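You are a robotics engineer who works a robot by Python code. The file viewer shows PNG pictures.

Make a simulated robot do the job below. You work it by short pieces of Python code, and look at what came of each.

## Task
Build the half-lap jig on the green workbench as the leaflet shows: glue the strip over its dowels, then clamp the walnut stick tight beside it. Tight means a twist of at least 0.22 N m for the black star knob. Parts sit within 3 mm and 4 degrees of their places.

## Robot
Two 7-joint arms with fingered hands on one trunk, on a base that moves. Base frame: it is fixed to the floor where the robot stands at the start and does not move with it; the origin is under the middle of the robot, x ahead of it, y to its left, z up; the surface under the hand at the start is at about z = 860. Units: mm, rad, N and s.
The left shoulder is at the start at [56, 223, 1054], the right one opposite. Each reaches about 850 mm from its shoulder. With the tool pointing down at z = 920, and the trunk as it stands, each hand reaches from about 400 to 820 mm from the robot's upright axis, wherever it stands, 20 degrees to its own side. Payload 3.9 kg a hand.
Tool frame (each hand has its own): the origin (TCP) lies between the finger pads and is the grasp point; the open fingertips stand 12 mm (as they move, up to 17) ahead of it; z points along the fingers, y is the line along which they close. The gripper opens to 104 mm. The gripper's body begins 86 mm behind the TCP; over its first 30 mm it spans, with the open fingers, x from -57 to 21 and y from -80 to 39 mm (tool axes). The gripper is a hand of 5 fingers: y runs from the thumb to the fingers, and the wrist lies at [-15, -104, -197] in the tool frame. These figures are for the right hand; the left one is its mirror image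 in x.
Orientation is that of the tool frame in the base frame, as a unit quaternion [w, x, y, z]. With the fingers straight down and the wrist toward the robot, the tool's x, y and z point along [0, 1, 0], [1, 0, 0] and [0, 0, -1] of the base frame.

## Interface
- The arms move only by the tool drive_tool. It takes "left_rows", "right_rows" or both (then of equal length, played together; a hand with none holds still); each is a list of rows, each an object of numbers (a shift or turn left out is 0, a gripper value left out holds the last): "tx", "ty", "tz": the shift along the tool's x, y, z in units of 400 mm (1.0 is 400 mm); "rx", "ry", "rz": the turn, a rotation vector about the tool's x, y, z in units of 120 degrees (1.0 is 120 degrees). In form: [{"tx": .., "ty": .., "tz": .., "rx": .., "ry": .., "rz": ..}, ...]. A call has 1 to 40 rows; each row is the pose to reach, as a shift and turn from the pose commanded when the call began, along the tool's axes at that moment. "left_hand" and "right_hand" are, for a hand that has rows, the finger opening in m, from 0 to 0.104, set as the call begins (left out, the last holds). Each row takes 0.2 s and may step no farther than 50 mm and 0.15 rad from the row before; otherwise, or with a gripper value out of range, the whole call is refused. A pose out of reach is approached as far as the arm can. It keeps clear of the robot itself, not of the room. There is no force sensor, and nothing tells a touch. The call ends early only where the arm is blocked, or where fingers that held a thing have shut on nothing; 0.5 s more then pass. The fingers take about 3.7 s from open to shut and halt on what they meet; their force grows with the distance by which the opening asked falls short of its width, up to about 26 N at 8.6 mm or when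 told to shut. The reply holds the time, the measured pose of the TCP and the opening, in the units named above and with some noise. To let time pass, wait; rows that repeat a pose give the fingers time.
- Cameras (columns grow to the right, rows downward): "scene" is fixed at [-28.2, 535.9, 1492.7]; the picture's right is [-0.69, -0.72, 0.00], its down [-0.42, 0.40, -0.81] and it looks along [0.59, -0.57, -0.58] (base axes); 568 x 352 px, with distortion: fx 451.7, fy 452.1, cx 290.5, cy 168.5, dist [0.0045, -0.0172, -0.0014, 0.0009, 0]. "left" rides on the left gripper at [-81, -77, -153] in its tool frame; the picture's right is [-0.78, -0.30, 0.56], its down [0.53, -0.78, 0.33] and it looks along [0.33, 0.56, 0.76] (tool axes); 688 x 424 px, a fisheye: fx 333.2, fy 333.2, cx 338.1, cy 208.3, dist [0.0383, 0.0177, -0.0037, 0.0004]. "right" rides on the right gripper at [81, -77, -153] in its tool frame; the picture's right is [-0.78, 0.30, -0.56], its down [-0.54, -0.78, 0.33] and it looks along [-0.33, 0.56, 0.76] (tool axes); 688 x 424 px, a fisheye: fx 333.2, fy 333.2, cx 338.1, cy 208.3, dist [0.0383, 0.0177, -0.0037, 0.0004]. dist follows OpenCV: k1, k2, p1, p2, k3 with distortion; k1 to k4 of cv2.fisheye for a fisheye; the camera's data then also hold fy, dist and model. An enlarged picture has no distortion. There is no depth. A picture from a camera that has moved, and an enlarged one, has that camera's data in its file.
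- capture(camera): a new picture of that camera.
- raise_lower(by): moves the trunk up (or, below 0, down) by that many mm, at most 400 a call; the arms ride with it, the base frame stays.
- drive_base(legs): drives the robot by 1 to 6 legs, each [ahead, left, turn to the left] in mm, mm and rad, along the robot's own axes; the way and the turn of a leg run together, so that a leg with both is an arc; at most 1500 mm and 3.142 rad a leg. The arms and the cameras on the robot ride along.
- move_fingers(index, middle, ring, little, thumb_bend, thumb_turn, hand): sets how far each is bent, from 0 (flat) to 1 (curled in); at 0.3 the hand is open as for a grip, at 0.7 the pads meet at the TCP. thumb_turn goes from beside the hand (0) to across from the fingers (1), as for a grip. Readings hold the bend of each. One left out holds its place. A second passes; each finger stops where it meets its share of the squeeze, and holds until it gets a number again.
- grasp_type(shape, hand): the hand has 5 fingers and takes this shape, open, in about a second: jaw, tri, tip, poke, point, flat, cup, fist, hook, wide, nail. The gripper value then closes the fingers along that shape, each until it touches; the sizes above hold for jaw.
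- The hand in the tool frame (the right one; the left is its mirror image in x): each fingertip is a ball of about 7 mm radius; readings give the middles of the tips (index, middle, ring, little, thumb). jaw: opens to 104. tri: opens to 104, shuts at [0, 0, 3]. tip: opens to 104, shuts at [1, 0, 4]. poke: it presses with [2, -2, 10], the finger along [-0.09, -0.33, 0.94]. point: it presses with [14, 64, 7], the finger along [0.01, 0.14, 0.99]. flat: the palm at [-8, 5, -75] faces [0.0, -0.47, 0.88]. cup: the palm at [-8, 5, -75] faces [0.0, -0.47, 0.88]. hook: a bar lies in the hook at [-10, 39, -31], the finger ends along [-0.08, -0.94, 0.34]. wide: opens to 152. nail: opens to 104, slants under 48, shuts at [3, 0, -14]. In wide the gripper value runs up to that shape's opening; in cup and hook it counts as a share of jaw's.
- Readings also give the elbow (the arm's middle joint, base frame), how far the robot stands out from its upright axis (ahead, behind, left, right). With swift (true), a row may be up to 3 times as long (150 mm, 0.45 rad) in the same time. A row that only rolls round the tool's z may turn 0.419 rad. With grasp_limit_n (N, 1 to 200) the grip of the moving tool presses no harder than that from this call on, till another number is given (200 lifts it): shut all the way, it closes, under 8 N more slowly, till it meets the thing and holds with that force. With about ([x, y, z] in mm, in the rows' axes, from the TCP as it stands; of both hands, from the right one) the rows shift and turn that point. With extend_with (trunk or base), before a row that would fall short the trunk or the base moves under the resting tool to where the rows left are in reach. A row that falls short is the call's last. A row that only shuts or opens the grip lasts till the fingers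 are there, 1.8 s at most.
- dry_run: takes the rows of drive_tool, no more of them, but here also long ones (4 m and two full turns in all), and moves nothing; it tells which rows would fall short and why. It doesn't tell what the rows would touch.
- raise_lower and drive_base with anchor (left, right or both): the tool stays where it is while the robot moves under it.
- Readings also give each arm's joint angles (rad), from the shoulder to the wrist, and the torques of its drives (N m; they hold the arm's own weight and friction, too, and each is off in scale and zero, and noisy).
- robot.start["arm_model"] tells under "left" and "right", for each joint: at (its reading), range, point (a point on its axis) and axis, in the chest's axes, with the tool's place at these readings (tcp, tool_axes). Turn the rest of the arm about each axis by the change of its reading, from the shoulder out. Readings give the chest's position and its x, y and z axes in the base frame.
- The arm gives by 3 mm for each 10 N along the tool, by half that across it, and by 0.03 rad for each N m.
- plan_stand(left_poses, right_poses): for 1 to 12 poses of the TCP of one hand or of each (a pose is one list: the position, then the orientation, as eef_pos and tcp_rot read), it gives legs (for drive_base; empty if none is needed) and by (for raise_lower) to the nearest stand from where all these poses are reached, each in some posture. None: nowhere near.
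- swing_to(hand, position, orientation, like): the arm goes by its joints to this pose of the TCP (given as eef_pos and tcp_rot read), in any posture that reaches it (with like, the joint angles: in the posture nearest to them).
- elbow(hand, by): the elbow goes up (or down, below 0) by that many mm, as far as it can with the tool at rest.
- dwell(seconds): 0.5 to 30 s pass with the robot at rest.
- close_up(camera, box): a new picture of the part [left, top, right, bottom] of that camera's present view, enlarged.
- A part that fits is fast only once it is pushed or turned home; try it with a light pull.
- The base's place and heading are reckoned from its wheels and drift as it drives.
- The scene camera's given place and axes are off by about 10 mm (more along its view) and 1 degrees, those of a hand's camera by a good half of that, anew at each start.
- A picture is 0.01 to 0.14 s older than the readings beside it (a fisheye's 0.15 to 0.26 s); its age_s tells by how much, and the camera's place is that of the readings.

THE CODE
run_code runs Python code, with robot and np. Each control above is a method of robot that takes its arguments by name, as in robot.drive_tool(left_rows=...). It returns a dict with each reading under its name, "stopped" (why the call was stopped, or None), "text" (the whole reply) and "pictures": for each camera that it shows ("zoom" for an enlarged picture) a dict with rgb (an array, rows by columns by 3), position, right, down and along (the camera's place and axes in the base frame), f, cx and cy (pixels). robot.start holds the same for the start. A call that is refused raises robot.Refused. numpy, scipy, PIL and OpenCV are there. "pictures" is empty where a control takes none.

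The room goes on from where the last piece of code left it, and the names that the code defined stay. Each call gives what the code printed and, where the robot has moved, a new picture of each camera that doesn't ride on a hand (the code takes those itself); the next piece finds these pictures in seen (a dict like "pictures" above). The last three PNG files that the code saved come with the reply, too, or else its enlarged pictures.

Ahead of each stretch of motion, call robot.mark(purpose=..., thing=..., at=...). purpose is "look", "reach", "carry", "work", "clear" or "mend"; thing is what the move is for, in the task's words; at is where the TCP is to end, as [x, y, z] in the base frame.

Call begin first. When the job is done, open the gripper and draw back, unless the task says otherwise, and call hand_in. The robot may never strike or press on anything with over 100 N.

Request:
begin()

```text
The code runs in /workdir/runs/start0.
time_s: 0.0
left_eef_pos: [577.9, -13.1, 1107.7]
left_tcp_rot: [-0.001, 0.707, 0.707, 0.0]
left_opening: 103.4
left_shape: jaw
left_bend: [0.3, 0.3, 0.3, 0.3, 0.3, 0.97]
left_fingertips: [[-6.3, 57.5, 3.0], [11.4, 59.4, 4.0], [28.6, 60.0, 0.5], [42.7, 57.5, -18.7], [0.5, -59.1, 1.9]]
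left_joint angles: [1.81, -0.028, -0.757, 1.258, 0.679, -2.012, 0.822]
left_joint torques: [17.07, 0.88, 4.47, 1.02, -0.6, 0.26, 0.04]
left_elbow: [384.0, 201.6, 1096.0]
right_eef_pos: [348.4, -376.0, 1106.4]
right_tcp_rot: [-0.002, 0.707, 0.707, 0.0]
right_opening: 103.8
right_shape: jaw
right_bend: [0.3, 0.3, 0.3, 0.3, 0.3, 0.97]
right_fingertips: [[6.2, 58.0, 3.5], [-11.2, 58.5, 4.1], [-28.3, 59.4, -0.8], [-42.6, 56.7, -18.6], [-0.1, -59.3, 2.2]]
right_joint angles: [0.536, 1.789, 0.442, 2.08, 1.833, -1.607, 0.59]
right_joint torques: [3.26, 7.13, 3.32, -1.62, -0.43, 0.74, -0.08]
right_elbow: [44.5, -541.5, 1132.9]
trunk travel left (down, up): [-178.0, 213.0]
robot x, y, heading: [-0.1, -2.0, 0.001]
stands out: [654.0, 423.0, 285.0, 617.0]
chest position: [17.6, -2.4, 1059.1]
chest axes: [[0.9866, 0.0003, -0.1629], [0.0, 1.0, 0.0021], [0.1629, -0.0021, 0.9866]]
at 0 s; pictures: scene
```

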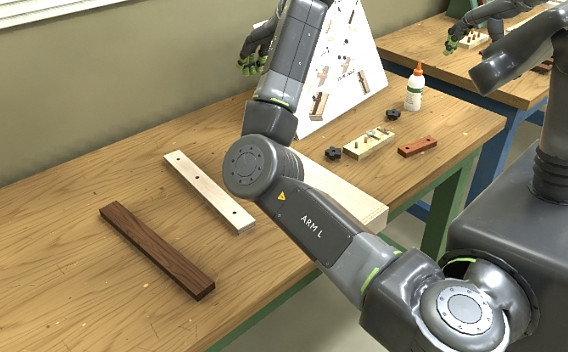

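```python
from PIL import Image
import json
print(robot.start.keys())
print(robot.start['arm_model'])
P={}
for c in ['scene','left','right']:
    r=robot.capture(camera=c)
    p=r['pictures'][c]; P[c]=p
    print(c,{k:v for k,v in p.items() if k!='rgb'})
    Image.fromarray(p['rgb']).resize((p['rgb'].shape[1]*2,p['rgb'].shape[0]*2),Image.LANCZOS).save(f'{c}0.png')
print(r['text'])
```

```text
dict_keys(['stopped', 'text', 'time_s', 'left_eef_pos', 'left_tcp_rot', 'left_opening', 'left_shape', 'left_bend', 'left_fingertips', 'left_joint angles', 'left_joint torques', 'left_elbow', 'right_eef_pos', 'right_tcp_rot', 'right_opening', 'right_shape', 'right_bend', 'right_fingertips', 'right_joint angles', 'right_joint torques', 'right_elbow', 'trunk travel left (down, up)', 'robot x, y, heading', 'stands out', 'chest position', 'chest axes', 'pictures', 'arm_model'])
{'left': {'at': [1.8106, -0.02775, -0.7573, 1.25821, 0.67963, -2.01167, 0.8217], 'range': [[-1.15192, 2.96706], [-0.40143, 2.56563], [-2.56563, 2.56563], [0.03491, 2.51327], [-2.86234, 2.86234], [-2.00713, 2.00713], [-3.00197, 3.00197]], 'point': [[38.6, 155.8, 0.1], [38.6, 225.3, 0.0], [134.0, 222.6, 23.5], [352.8, 202.5, 92.3], [383.6, 142.3, 164.3], [407.4, 6.5, 316.9], [447.2, 6.4, 278.9]], 'axis': [[-0.0003, -1.0, 0.0021], [-0.2388, 0.0021, 0.9711], [-0.9707, 0.0275, -0.2388], [0.1443, -0.7278, -0.6704], [-0.1156, 0.6605, -0.7419], [-0.5054, -0.6821, -0.5285], [-0.724, 0.002, 0.6898]], 'slides': [False, False, False, False, False, False, False], 'tcp': [542.6, -9.0, 139.3], 'tool_axes': [[0.0003, 1.0, -0.0026], [0.9866, 0.0001, 0.1631], [0.1631, -0.0026, -0.9866]]}, 'right': {'at': [0.53547, 1.78896, 0.44104, 2.07991, 1.83207, -1.60745, 0.58992], 'range': [[-1.15192, 2.96706], [-0.40143, 2.56563], [-2.56563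, 2.56563], [0.03491, 2.51327], [-2.86234, 2.86234], [-2.00713, 2.00713], [-3.00197, 3.00197]], 'point': [[38.5, -151.3, 0.8], [38.5, -220.8, 0.9], [27.5, -316.7, 19.4], [13.4, -538.7, 78.9], [69.8, -500.8, 150.7], [182.2, -386.1, 279.1], [222.0, -386.3, 241.2]], 'axis': [[-0.0003, -1.0, 0.0021], [-0.8593, -0.0008, -0.5114], [-0.111, -0.9759, 0.188], [-0.8183, 0.1971, 0.5399], [0.5466, 0.5577, 0.6247], [0.3833, -0.8299, 0.4055], [0.724, -0.0026, -0.6898]], 'slides': [False, False, False, False, False, False, False], 'tcp': [317.4, -371.8, 101.5], 'tool_axes': [[0.0005, 1.0, -0.0032], [0.9866, 0.0, 0.1631], [0.1631, -0.0033, -0.9866]]}}
scene {'position': array([ -28.2,  535.9, 1492.7]), 'right': array([-0.6938, -0.7202,  0.    ]), 'down': array([-0.4176,  0.4023, -0.8147]), 'along': array([ 0.5867, -0.5652, -0.5799]), 'f': 451.7, 'cx': 290.5, 'cy': 168.5, 'fy': 452.1, 'dist': array([ 0.0045, -0.0172, -0.0014,  0.0009,  0.    ]), 'model': 'radial', 'age_s': 0.113}
left {'position': array([ 501.6,  -95.3, 1260.6]), 'right': array([-0.2972, -0.7757, -0.5568]), 'down': array([-0.777 ,  0.5354, -0.3311]), 'along': array([ 0.5549,  0.3341, -0.7618]), 'f': 333.2, 'cx': 338.1, 'cy': 208.3, 'fy': 333.2, 'dist': array([ 0.0383,  0.0177, -0.0037,  0.0004]), 'model': 'fisheye', 'age_s': 0.168}
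right {'position': array([ 275.1, -294.7, 1258.8]), 'right': array([ 0.2963, -0.7771,  0.5553]), 'down': array([-0.7775, -0.5339, -0.3324]), 'along': array([ 0.5547, -0.3333, -0.7624]), 'f': 333.2, 'cx': 338.1, 'cy': 208.3, 'fy': 333.2, 'dist': array([ 0.0383,  0.0177, -0.0037,  0.0004]), 'model': 'fisheye', 'age_s': 0.188}
taken
at 0 s; pictures: scene0.png, left0.png, right0.png
```

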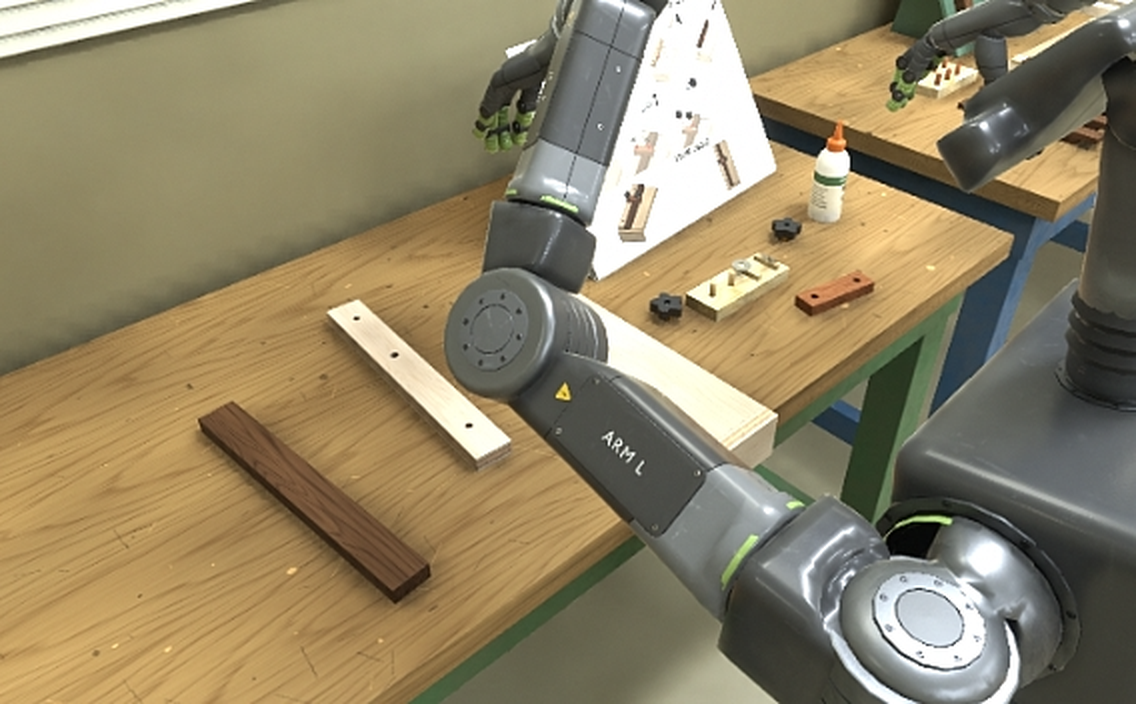

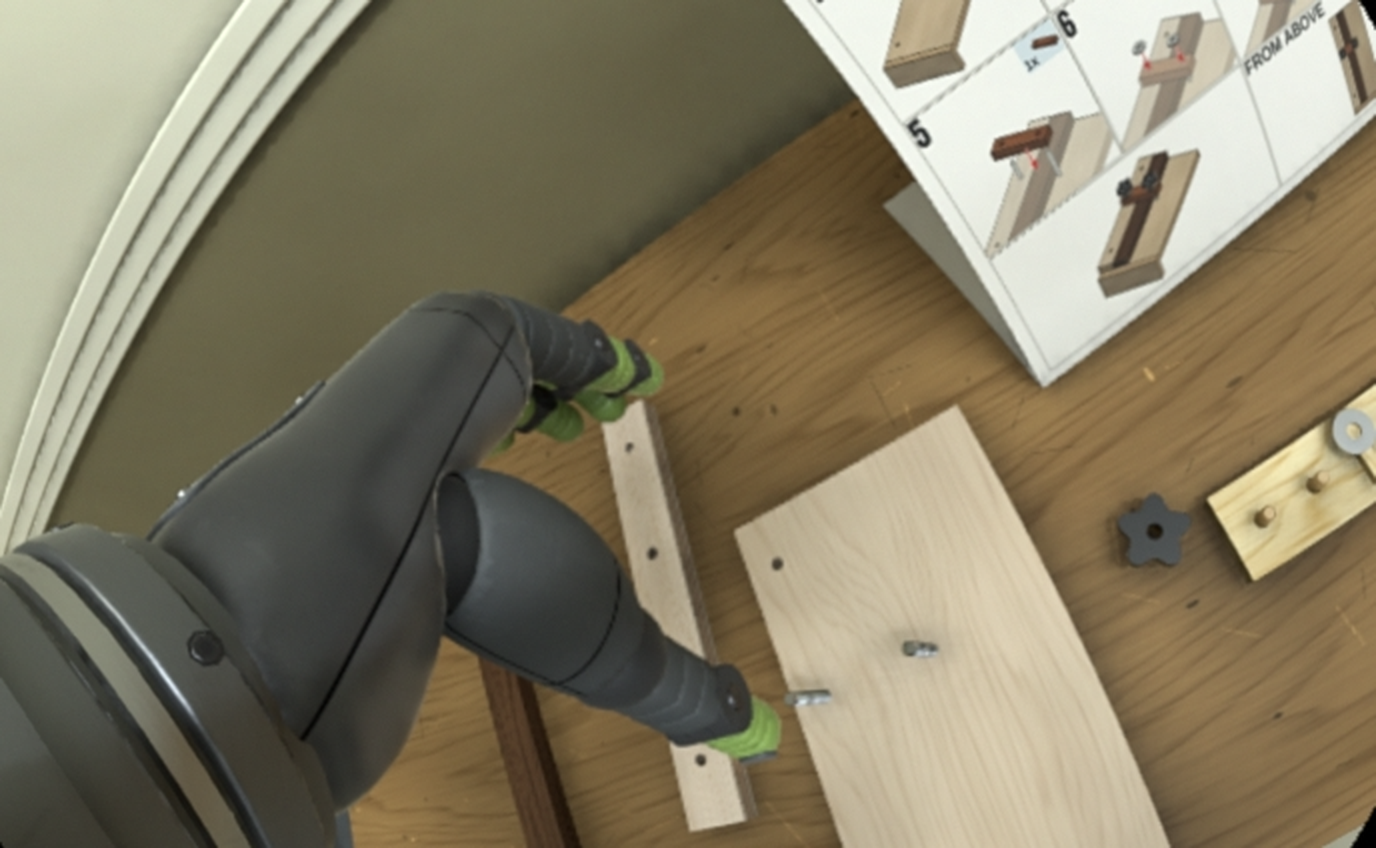

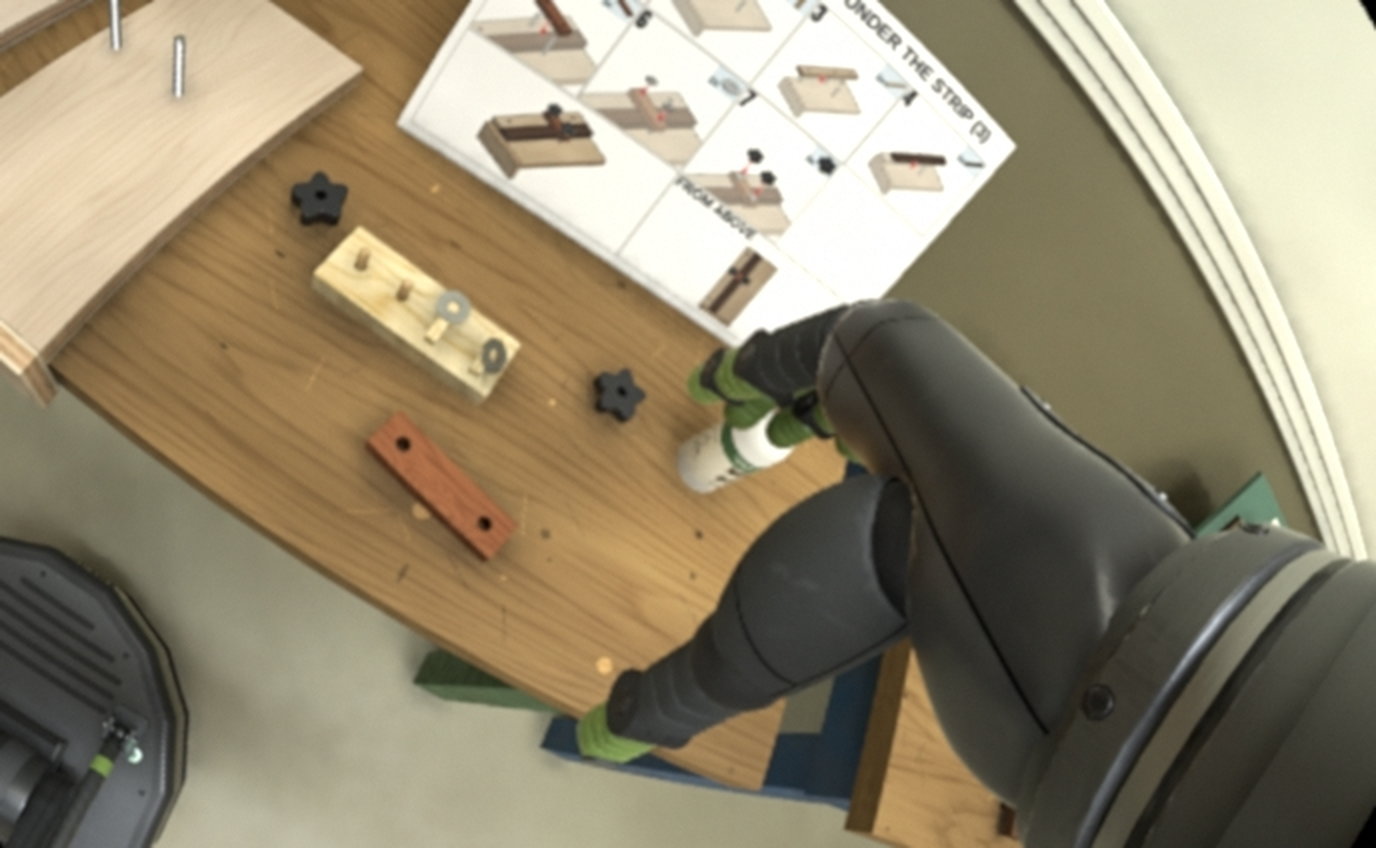

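```python
def zoom(c,box,name=None,sc=None):
    r=robot.close_up(camera=c,box=box)
    p=r['pictures']['zoom']
    if name:
        im=Image.fromarray(p['rgb'])
        if sc: im=im.resize((int(im.width*sc),int(im.height*sc)),Image.LANCZOS)
        im.save(name+'.png')
    return p
p=zoom('right',[190,0,520,190],'z1',2); print(p['rgb'].shape,{k:v for k,v in p.items() if k!='rgb'})
p=zoom('left',[390,0,688,200],'z2',2)
p=zoom('scene',[280,0,400,140],'z3',2)
```

```text
(688, 688, 3) {'position': array([ 275.1, -294.7, 1258.8]), 'right': array([ 0.2963, -0.7771,  0.5553]), 'down': array([-0.7775, -0.5339, -0.3324]), 'along': array([ 0.5547, -0.3333, -0.7624]), 'f': 563.7, 'cx': 302.6, 'cy': 579.9, 'age_s': 0.188}
at 0 s; pictures: z1.png, z2.png, z3.png
```

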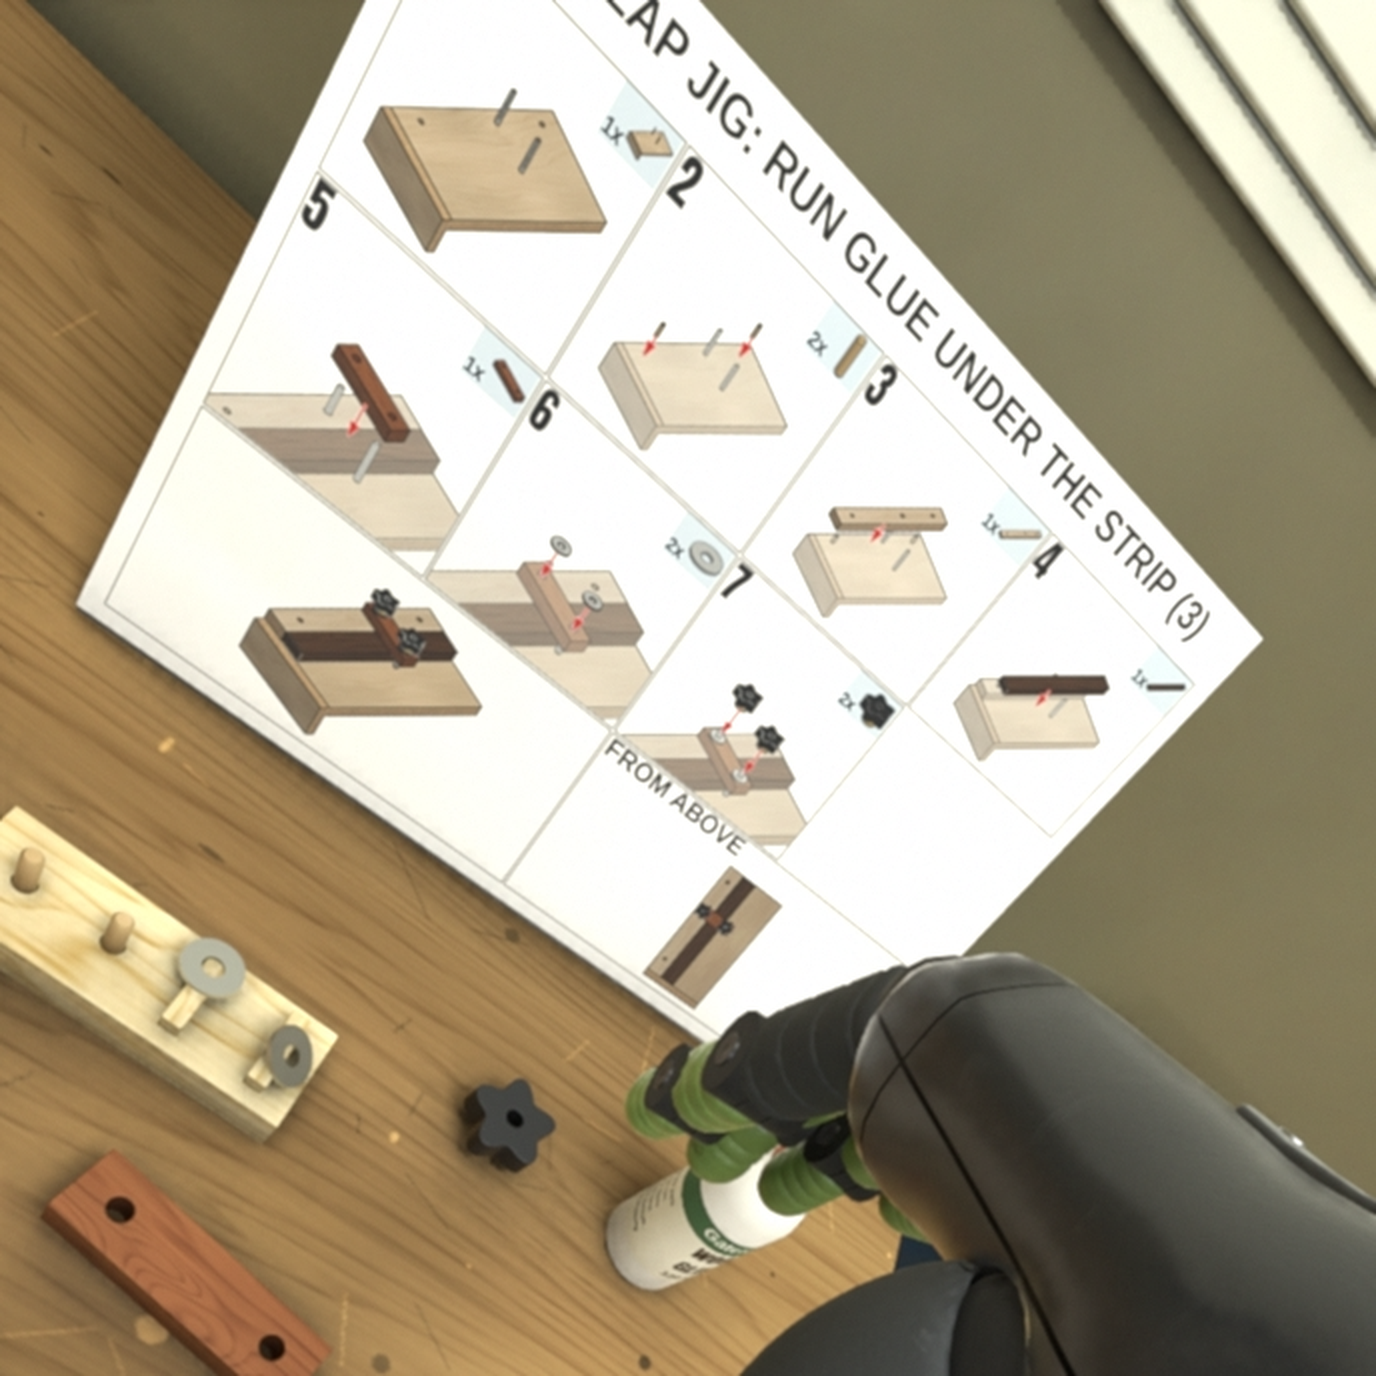

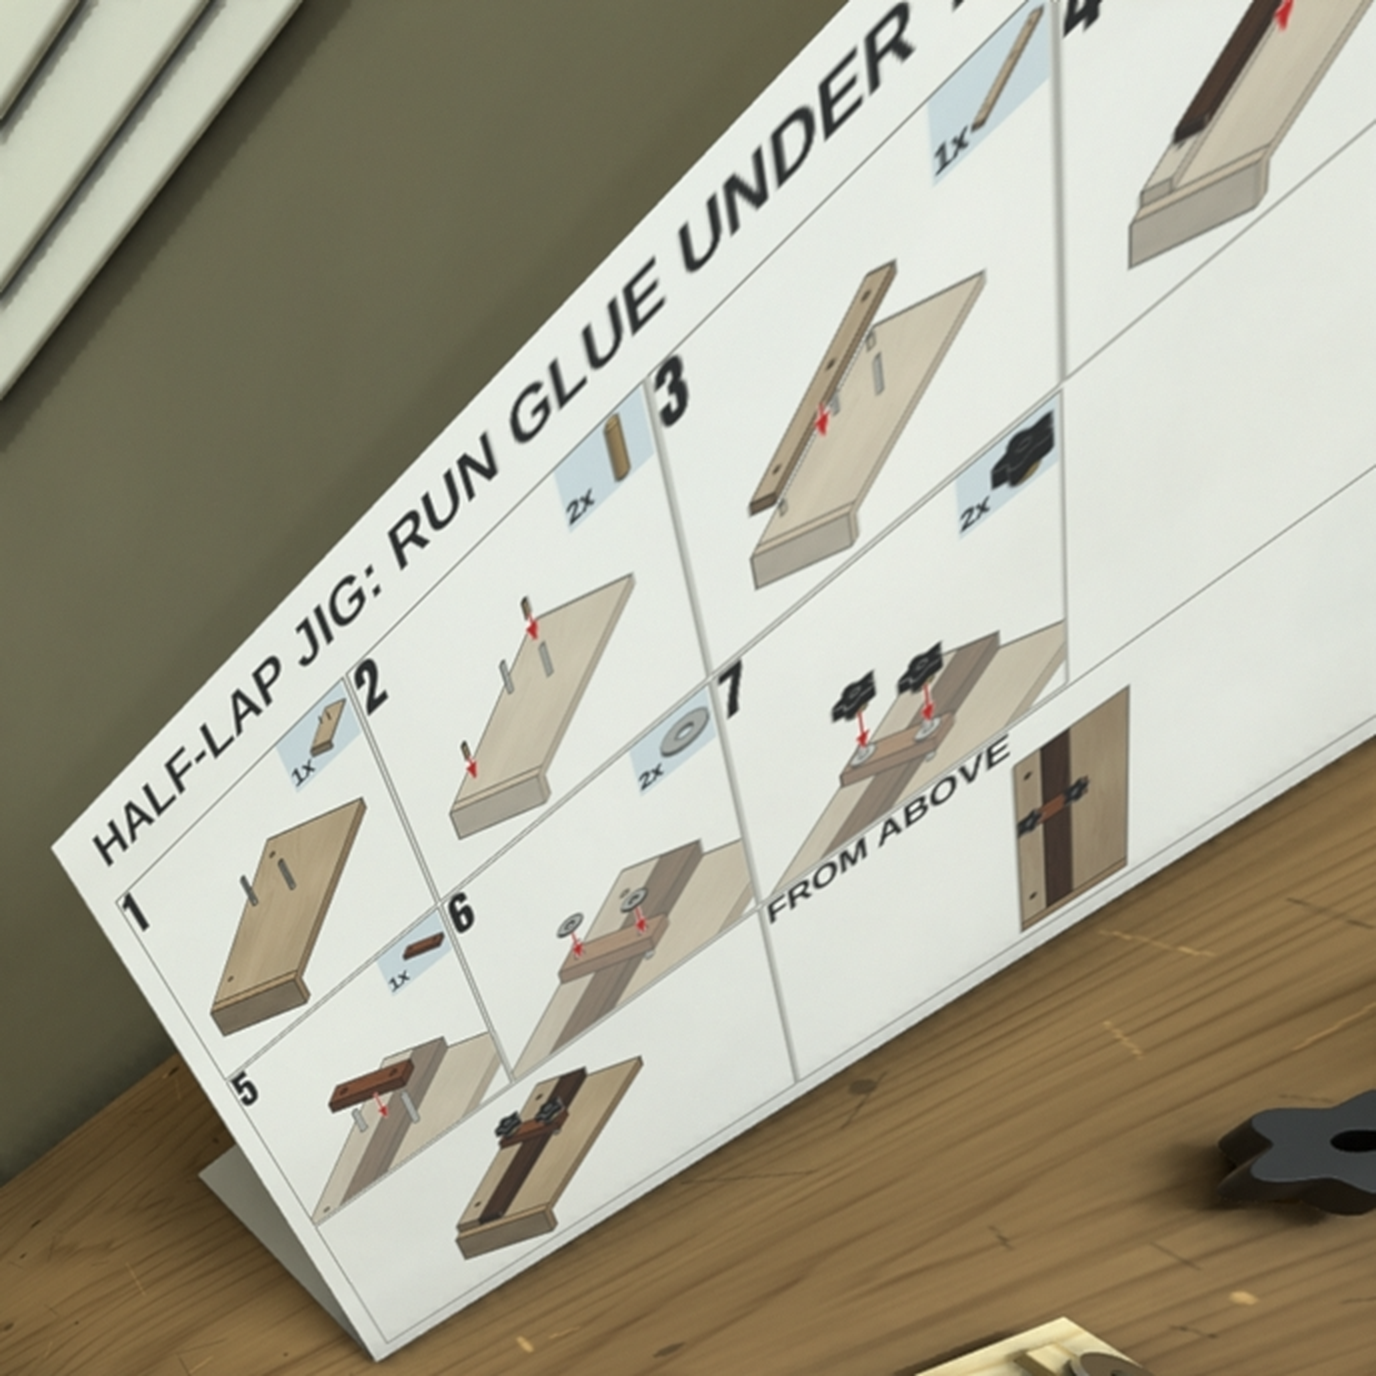

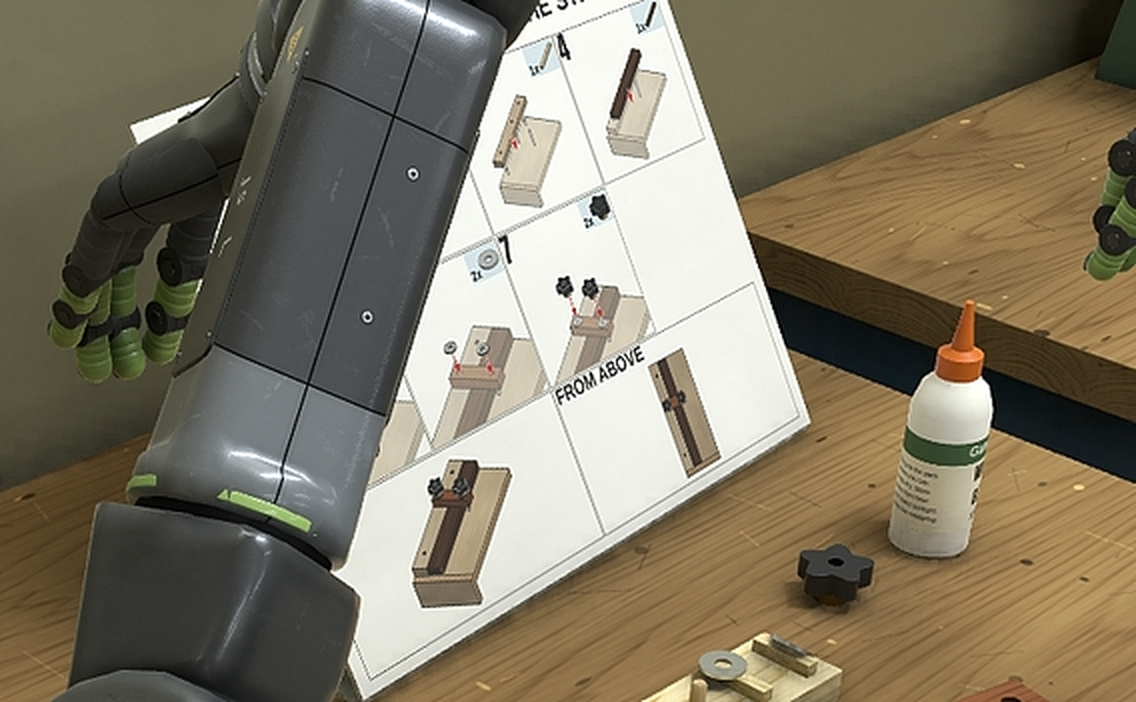

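```python
p=zoom('right',[340,115,400,170],'z1',1.6)
p=zoom('right',[230,35,310,100],'z2',1.6)
p=zoom('left',[535,65,615,155],'z3',1.6)
```

```text
at 0 s; pictures: z1.png, z2.png, z3.png
```

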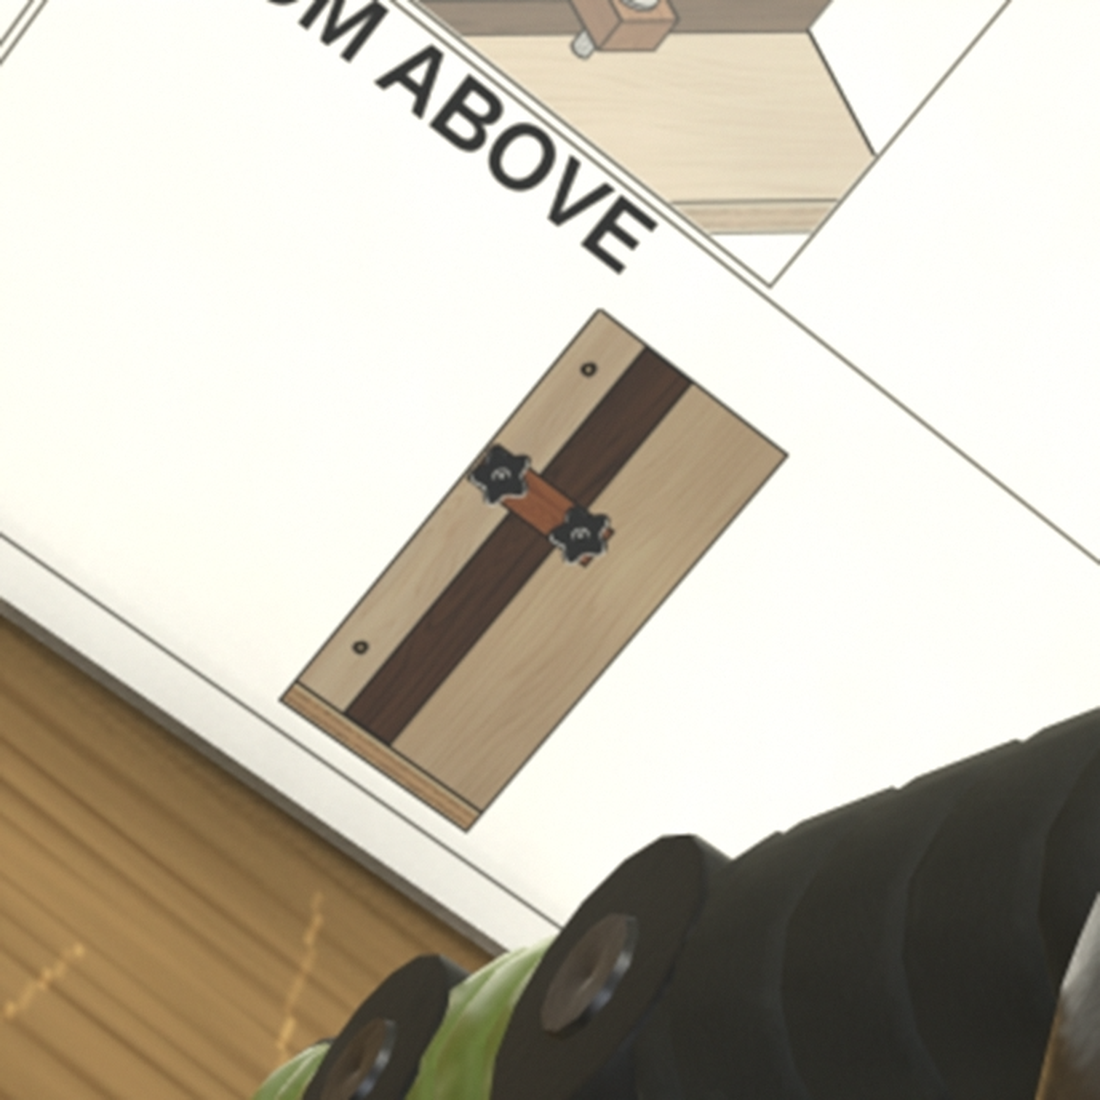

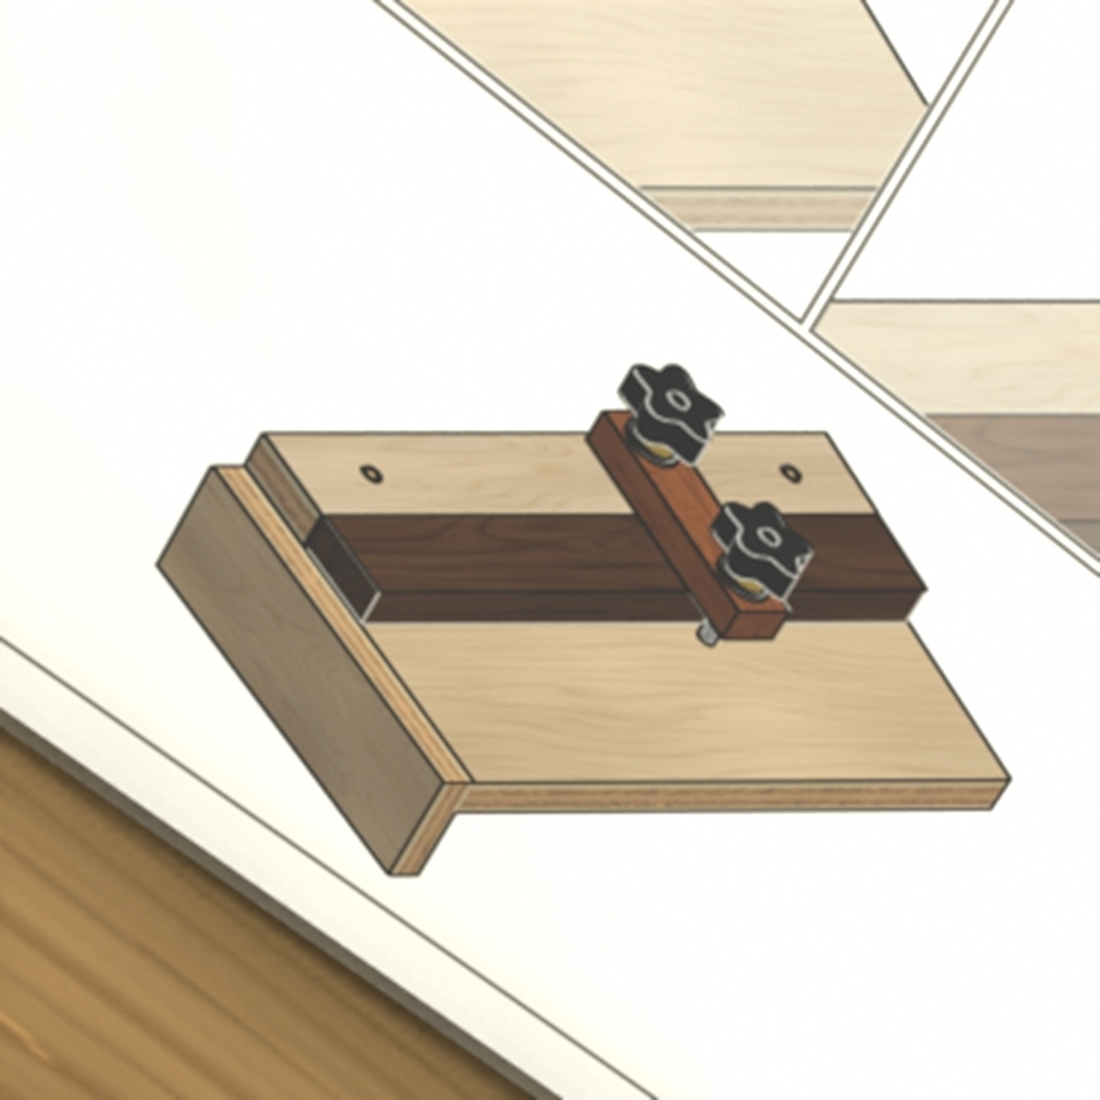

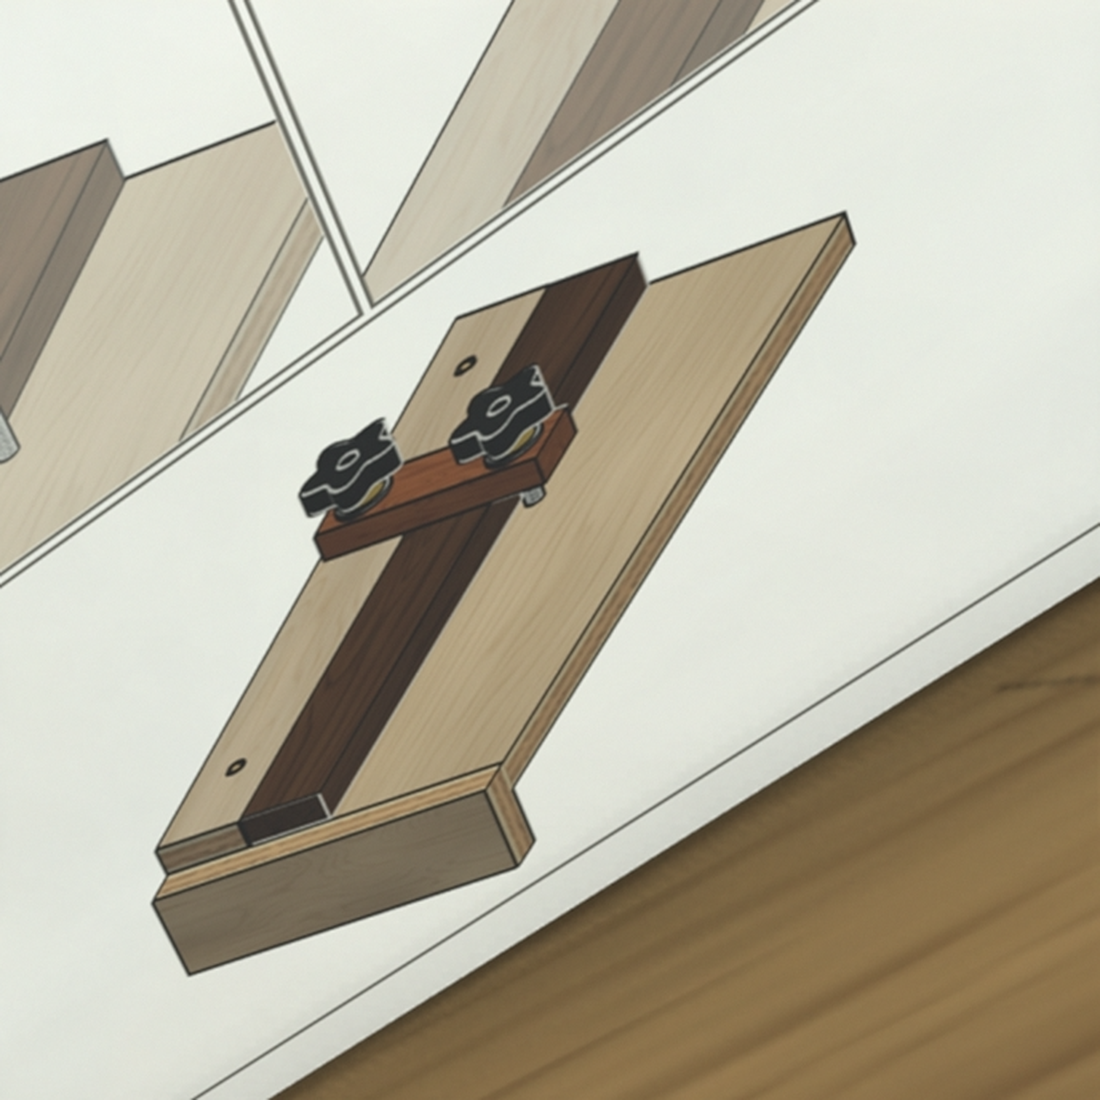

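```python
p=zoom('right',[145,90,275,210],'z1',2)
p=zoom('scene',[315,105,410,170],'z2',2)
p=zoom('scene',[380,55,450,125],'z3',2)
```

```text
at 0 s; pictures: z1.png, z2.png, z3.png
```

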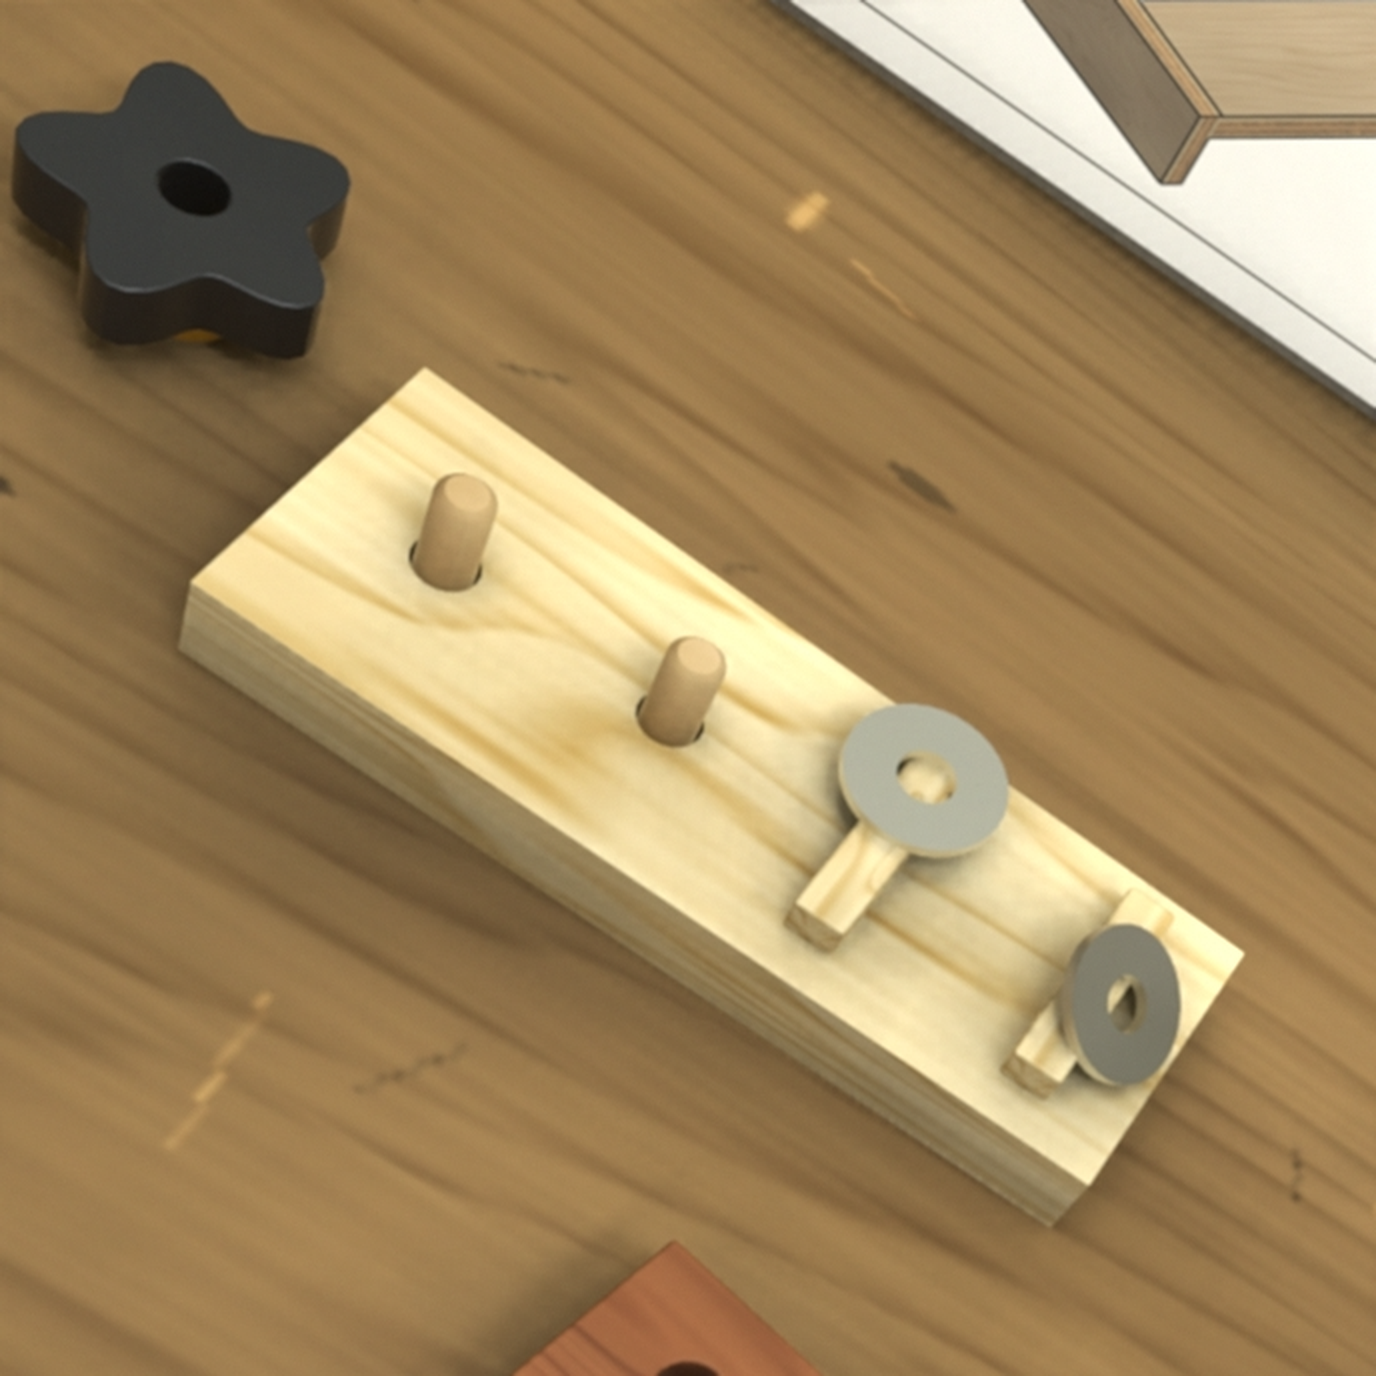

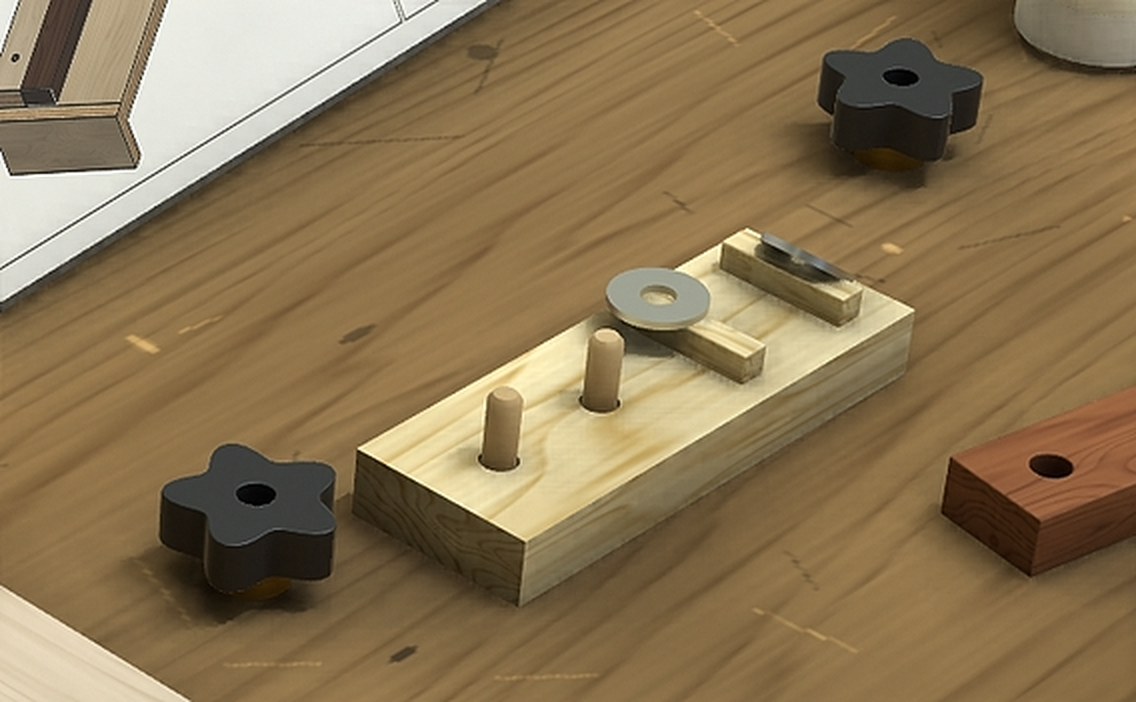

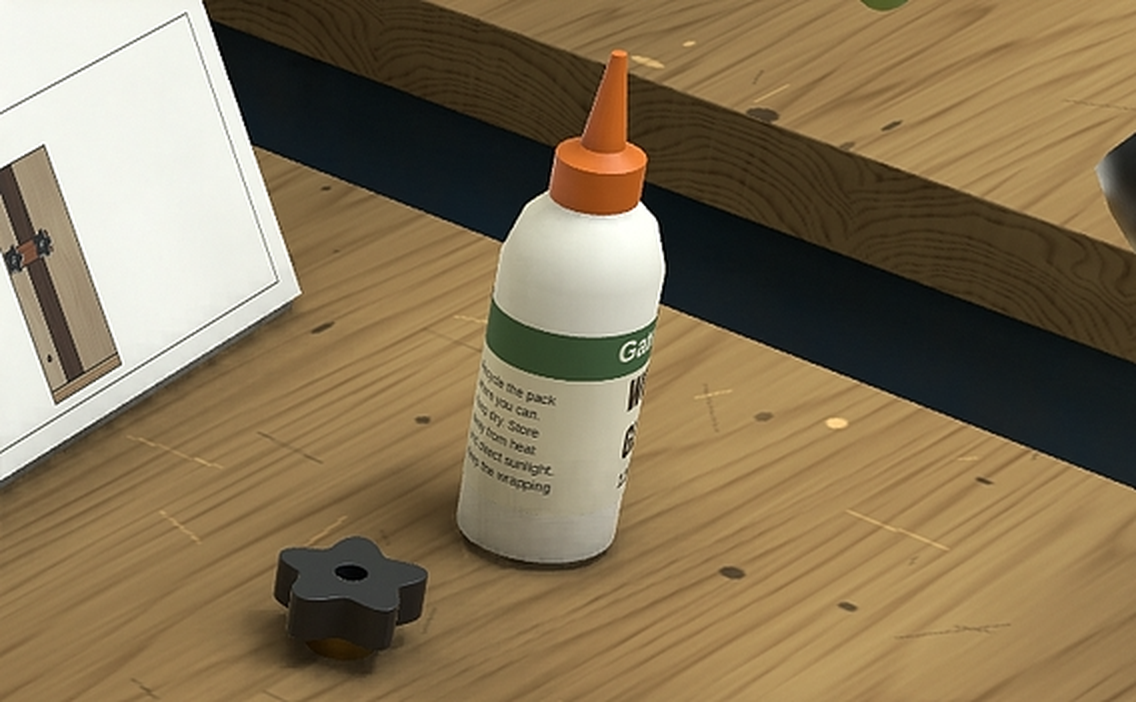

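```python
import cv2
from scipy.spatial.transform import Rotation as Rot
from scipy.optimize import least_squares
np.set_printoptions(precision=2,suppress=True,linewidth=150)
def Rc(p): return np.array([p['right'],p['down'],p['along']],float)
def norm_uv(p,u,v):
    f=p['f']; fy=p.get('fy',f)
    K=np.array([[f,0,p['cx']],[0,fy,p['cy']],[0,0,1.]])
    if p.get('model')=='fisheye':
        x,y=cv2.fisheye.undistortPoints(np.array([[[u,v]]],float),K,np.array(p['dist'],float))[0,0]
    elif p.get('model')=='radial':
        x,y=cv2.undistortPoints(np.array([[[u,v]]],float),K,np.array(p['dist'],float))[0,0]
    else: x,y=(u-p['cx'])/f,(v-p['cy'])/fy
    return x,y
def ray(p,u,v):
    x,y=norm_uv(p,u,v); d=Rc(p).T@np.array([x,y,1.]); return np.array(p['position'],float),d/np.linalg.norm(d)
def onz(p,u,v,z):
    o,d=ray(p,u,v); return o+d*(z-o[2])/d[2]
def proj(p,X):
    X=np.atleast_2d(np.array(X,float)); c=(X-p['position'])@Rc(p).T
    x=c[:,0]/c[:,2]; y=c[:,1]/c[:,2]; f=p['f']; fy=p.get('fy',f)
    if p.get('model')=='fisheye':
        r=np.hypot(c[:,0],c[:,1]); th=np.arctan2(r,c[:,2]); k=p['dist']
        td=th*(1+k[0]*th**2+k[1]*th**4+k[2]*th**6+k[3]*th**8); x=c[:,0]/r*td; y=c[:,1]/r*td
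    elif p.get('model')=='radial':
        k=p['dist']; r2=x*x+y*y; s=1+k[0]*r2+k[1]*r2*r2
        x,y=x*s+2*k[2]*x*y+k[3]*(r2+2*x*x),y*s+k[2]*(r2+2*y*y)+2*k[3]*x*y
    return np.squeeze(np.c_[x*f+p['cx'],y*fy+p['cy']])
def tri(rays):
    A=np.zeros((3,3));b=np.zeros(3)
    for o,d in rays:
        M=np.eye(3)-np.outer(d,d);A+=M;b+=M@o
    X=np.linalg.solve(A,b)
    return X,[float(np.linalg.norm(np.cross(X-o,d))) for o,d in rays]
for n,c,uv,z in [('knob1','scene',(333,150),885),('knob1','left',(577,265),885),('knob1','right',(160,97),885),('bottle','scene',(412,107),860),('bar','scene',(417,145),875),('boardcorner','left',(479,202),875),('boardcorner','right',(181,33),875),('hole','left',(388,281),875),('strip hole','left',(314,223),878),('strip hole','scene',(178,159),878),('strip hole','scene',(234,212),878),('stick','scene',(107,206),878),('stick','scene',(205,289),878),('front','scene',(388,207),875)]:
    print(n,c,onz(P[c],*uv,z))
ZL1=zoom('left',[350,190,590,424],'z1',2)
ZR1=zoom('right',[0,0,200,210],'z2',2)
ZS1=zoom('scene',[80,135,300,310],'z3',2)
```

```text
knob1 scene [ 570.54 -186.09  885.  ]
knob1 left [ 543.17 -158.38  885.  ]
knob1 right [ 532.35 -164.53  885.  ]
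bottle scene [ 587.96 -560.51  860.  ]
bar scene [ 447.71 -368.8   875.  ]
boardcorner left [ 669.76 -104.08  875.  ]
boardcorner right [ 661.55 -106.02  875.  ]
hole left [642.47  44.9  875.  ]
strip hole left [783.37 119.89 878.  ]
strip hole scene [810.88 105.41 878.  ]
strip hole scene [563.13 128.5  878.  ]
stick scene [763.37 309.26 878.  ]
stick scene [439.56 288.18 878.  ]
front scene [ 353.7  -116.97  875.  ]
at 0 s; pictures: z1.png, z2.png, z3.png
```

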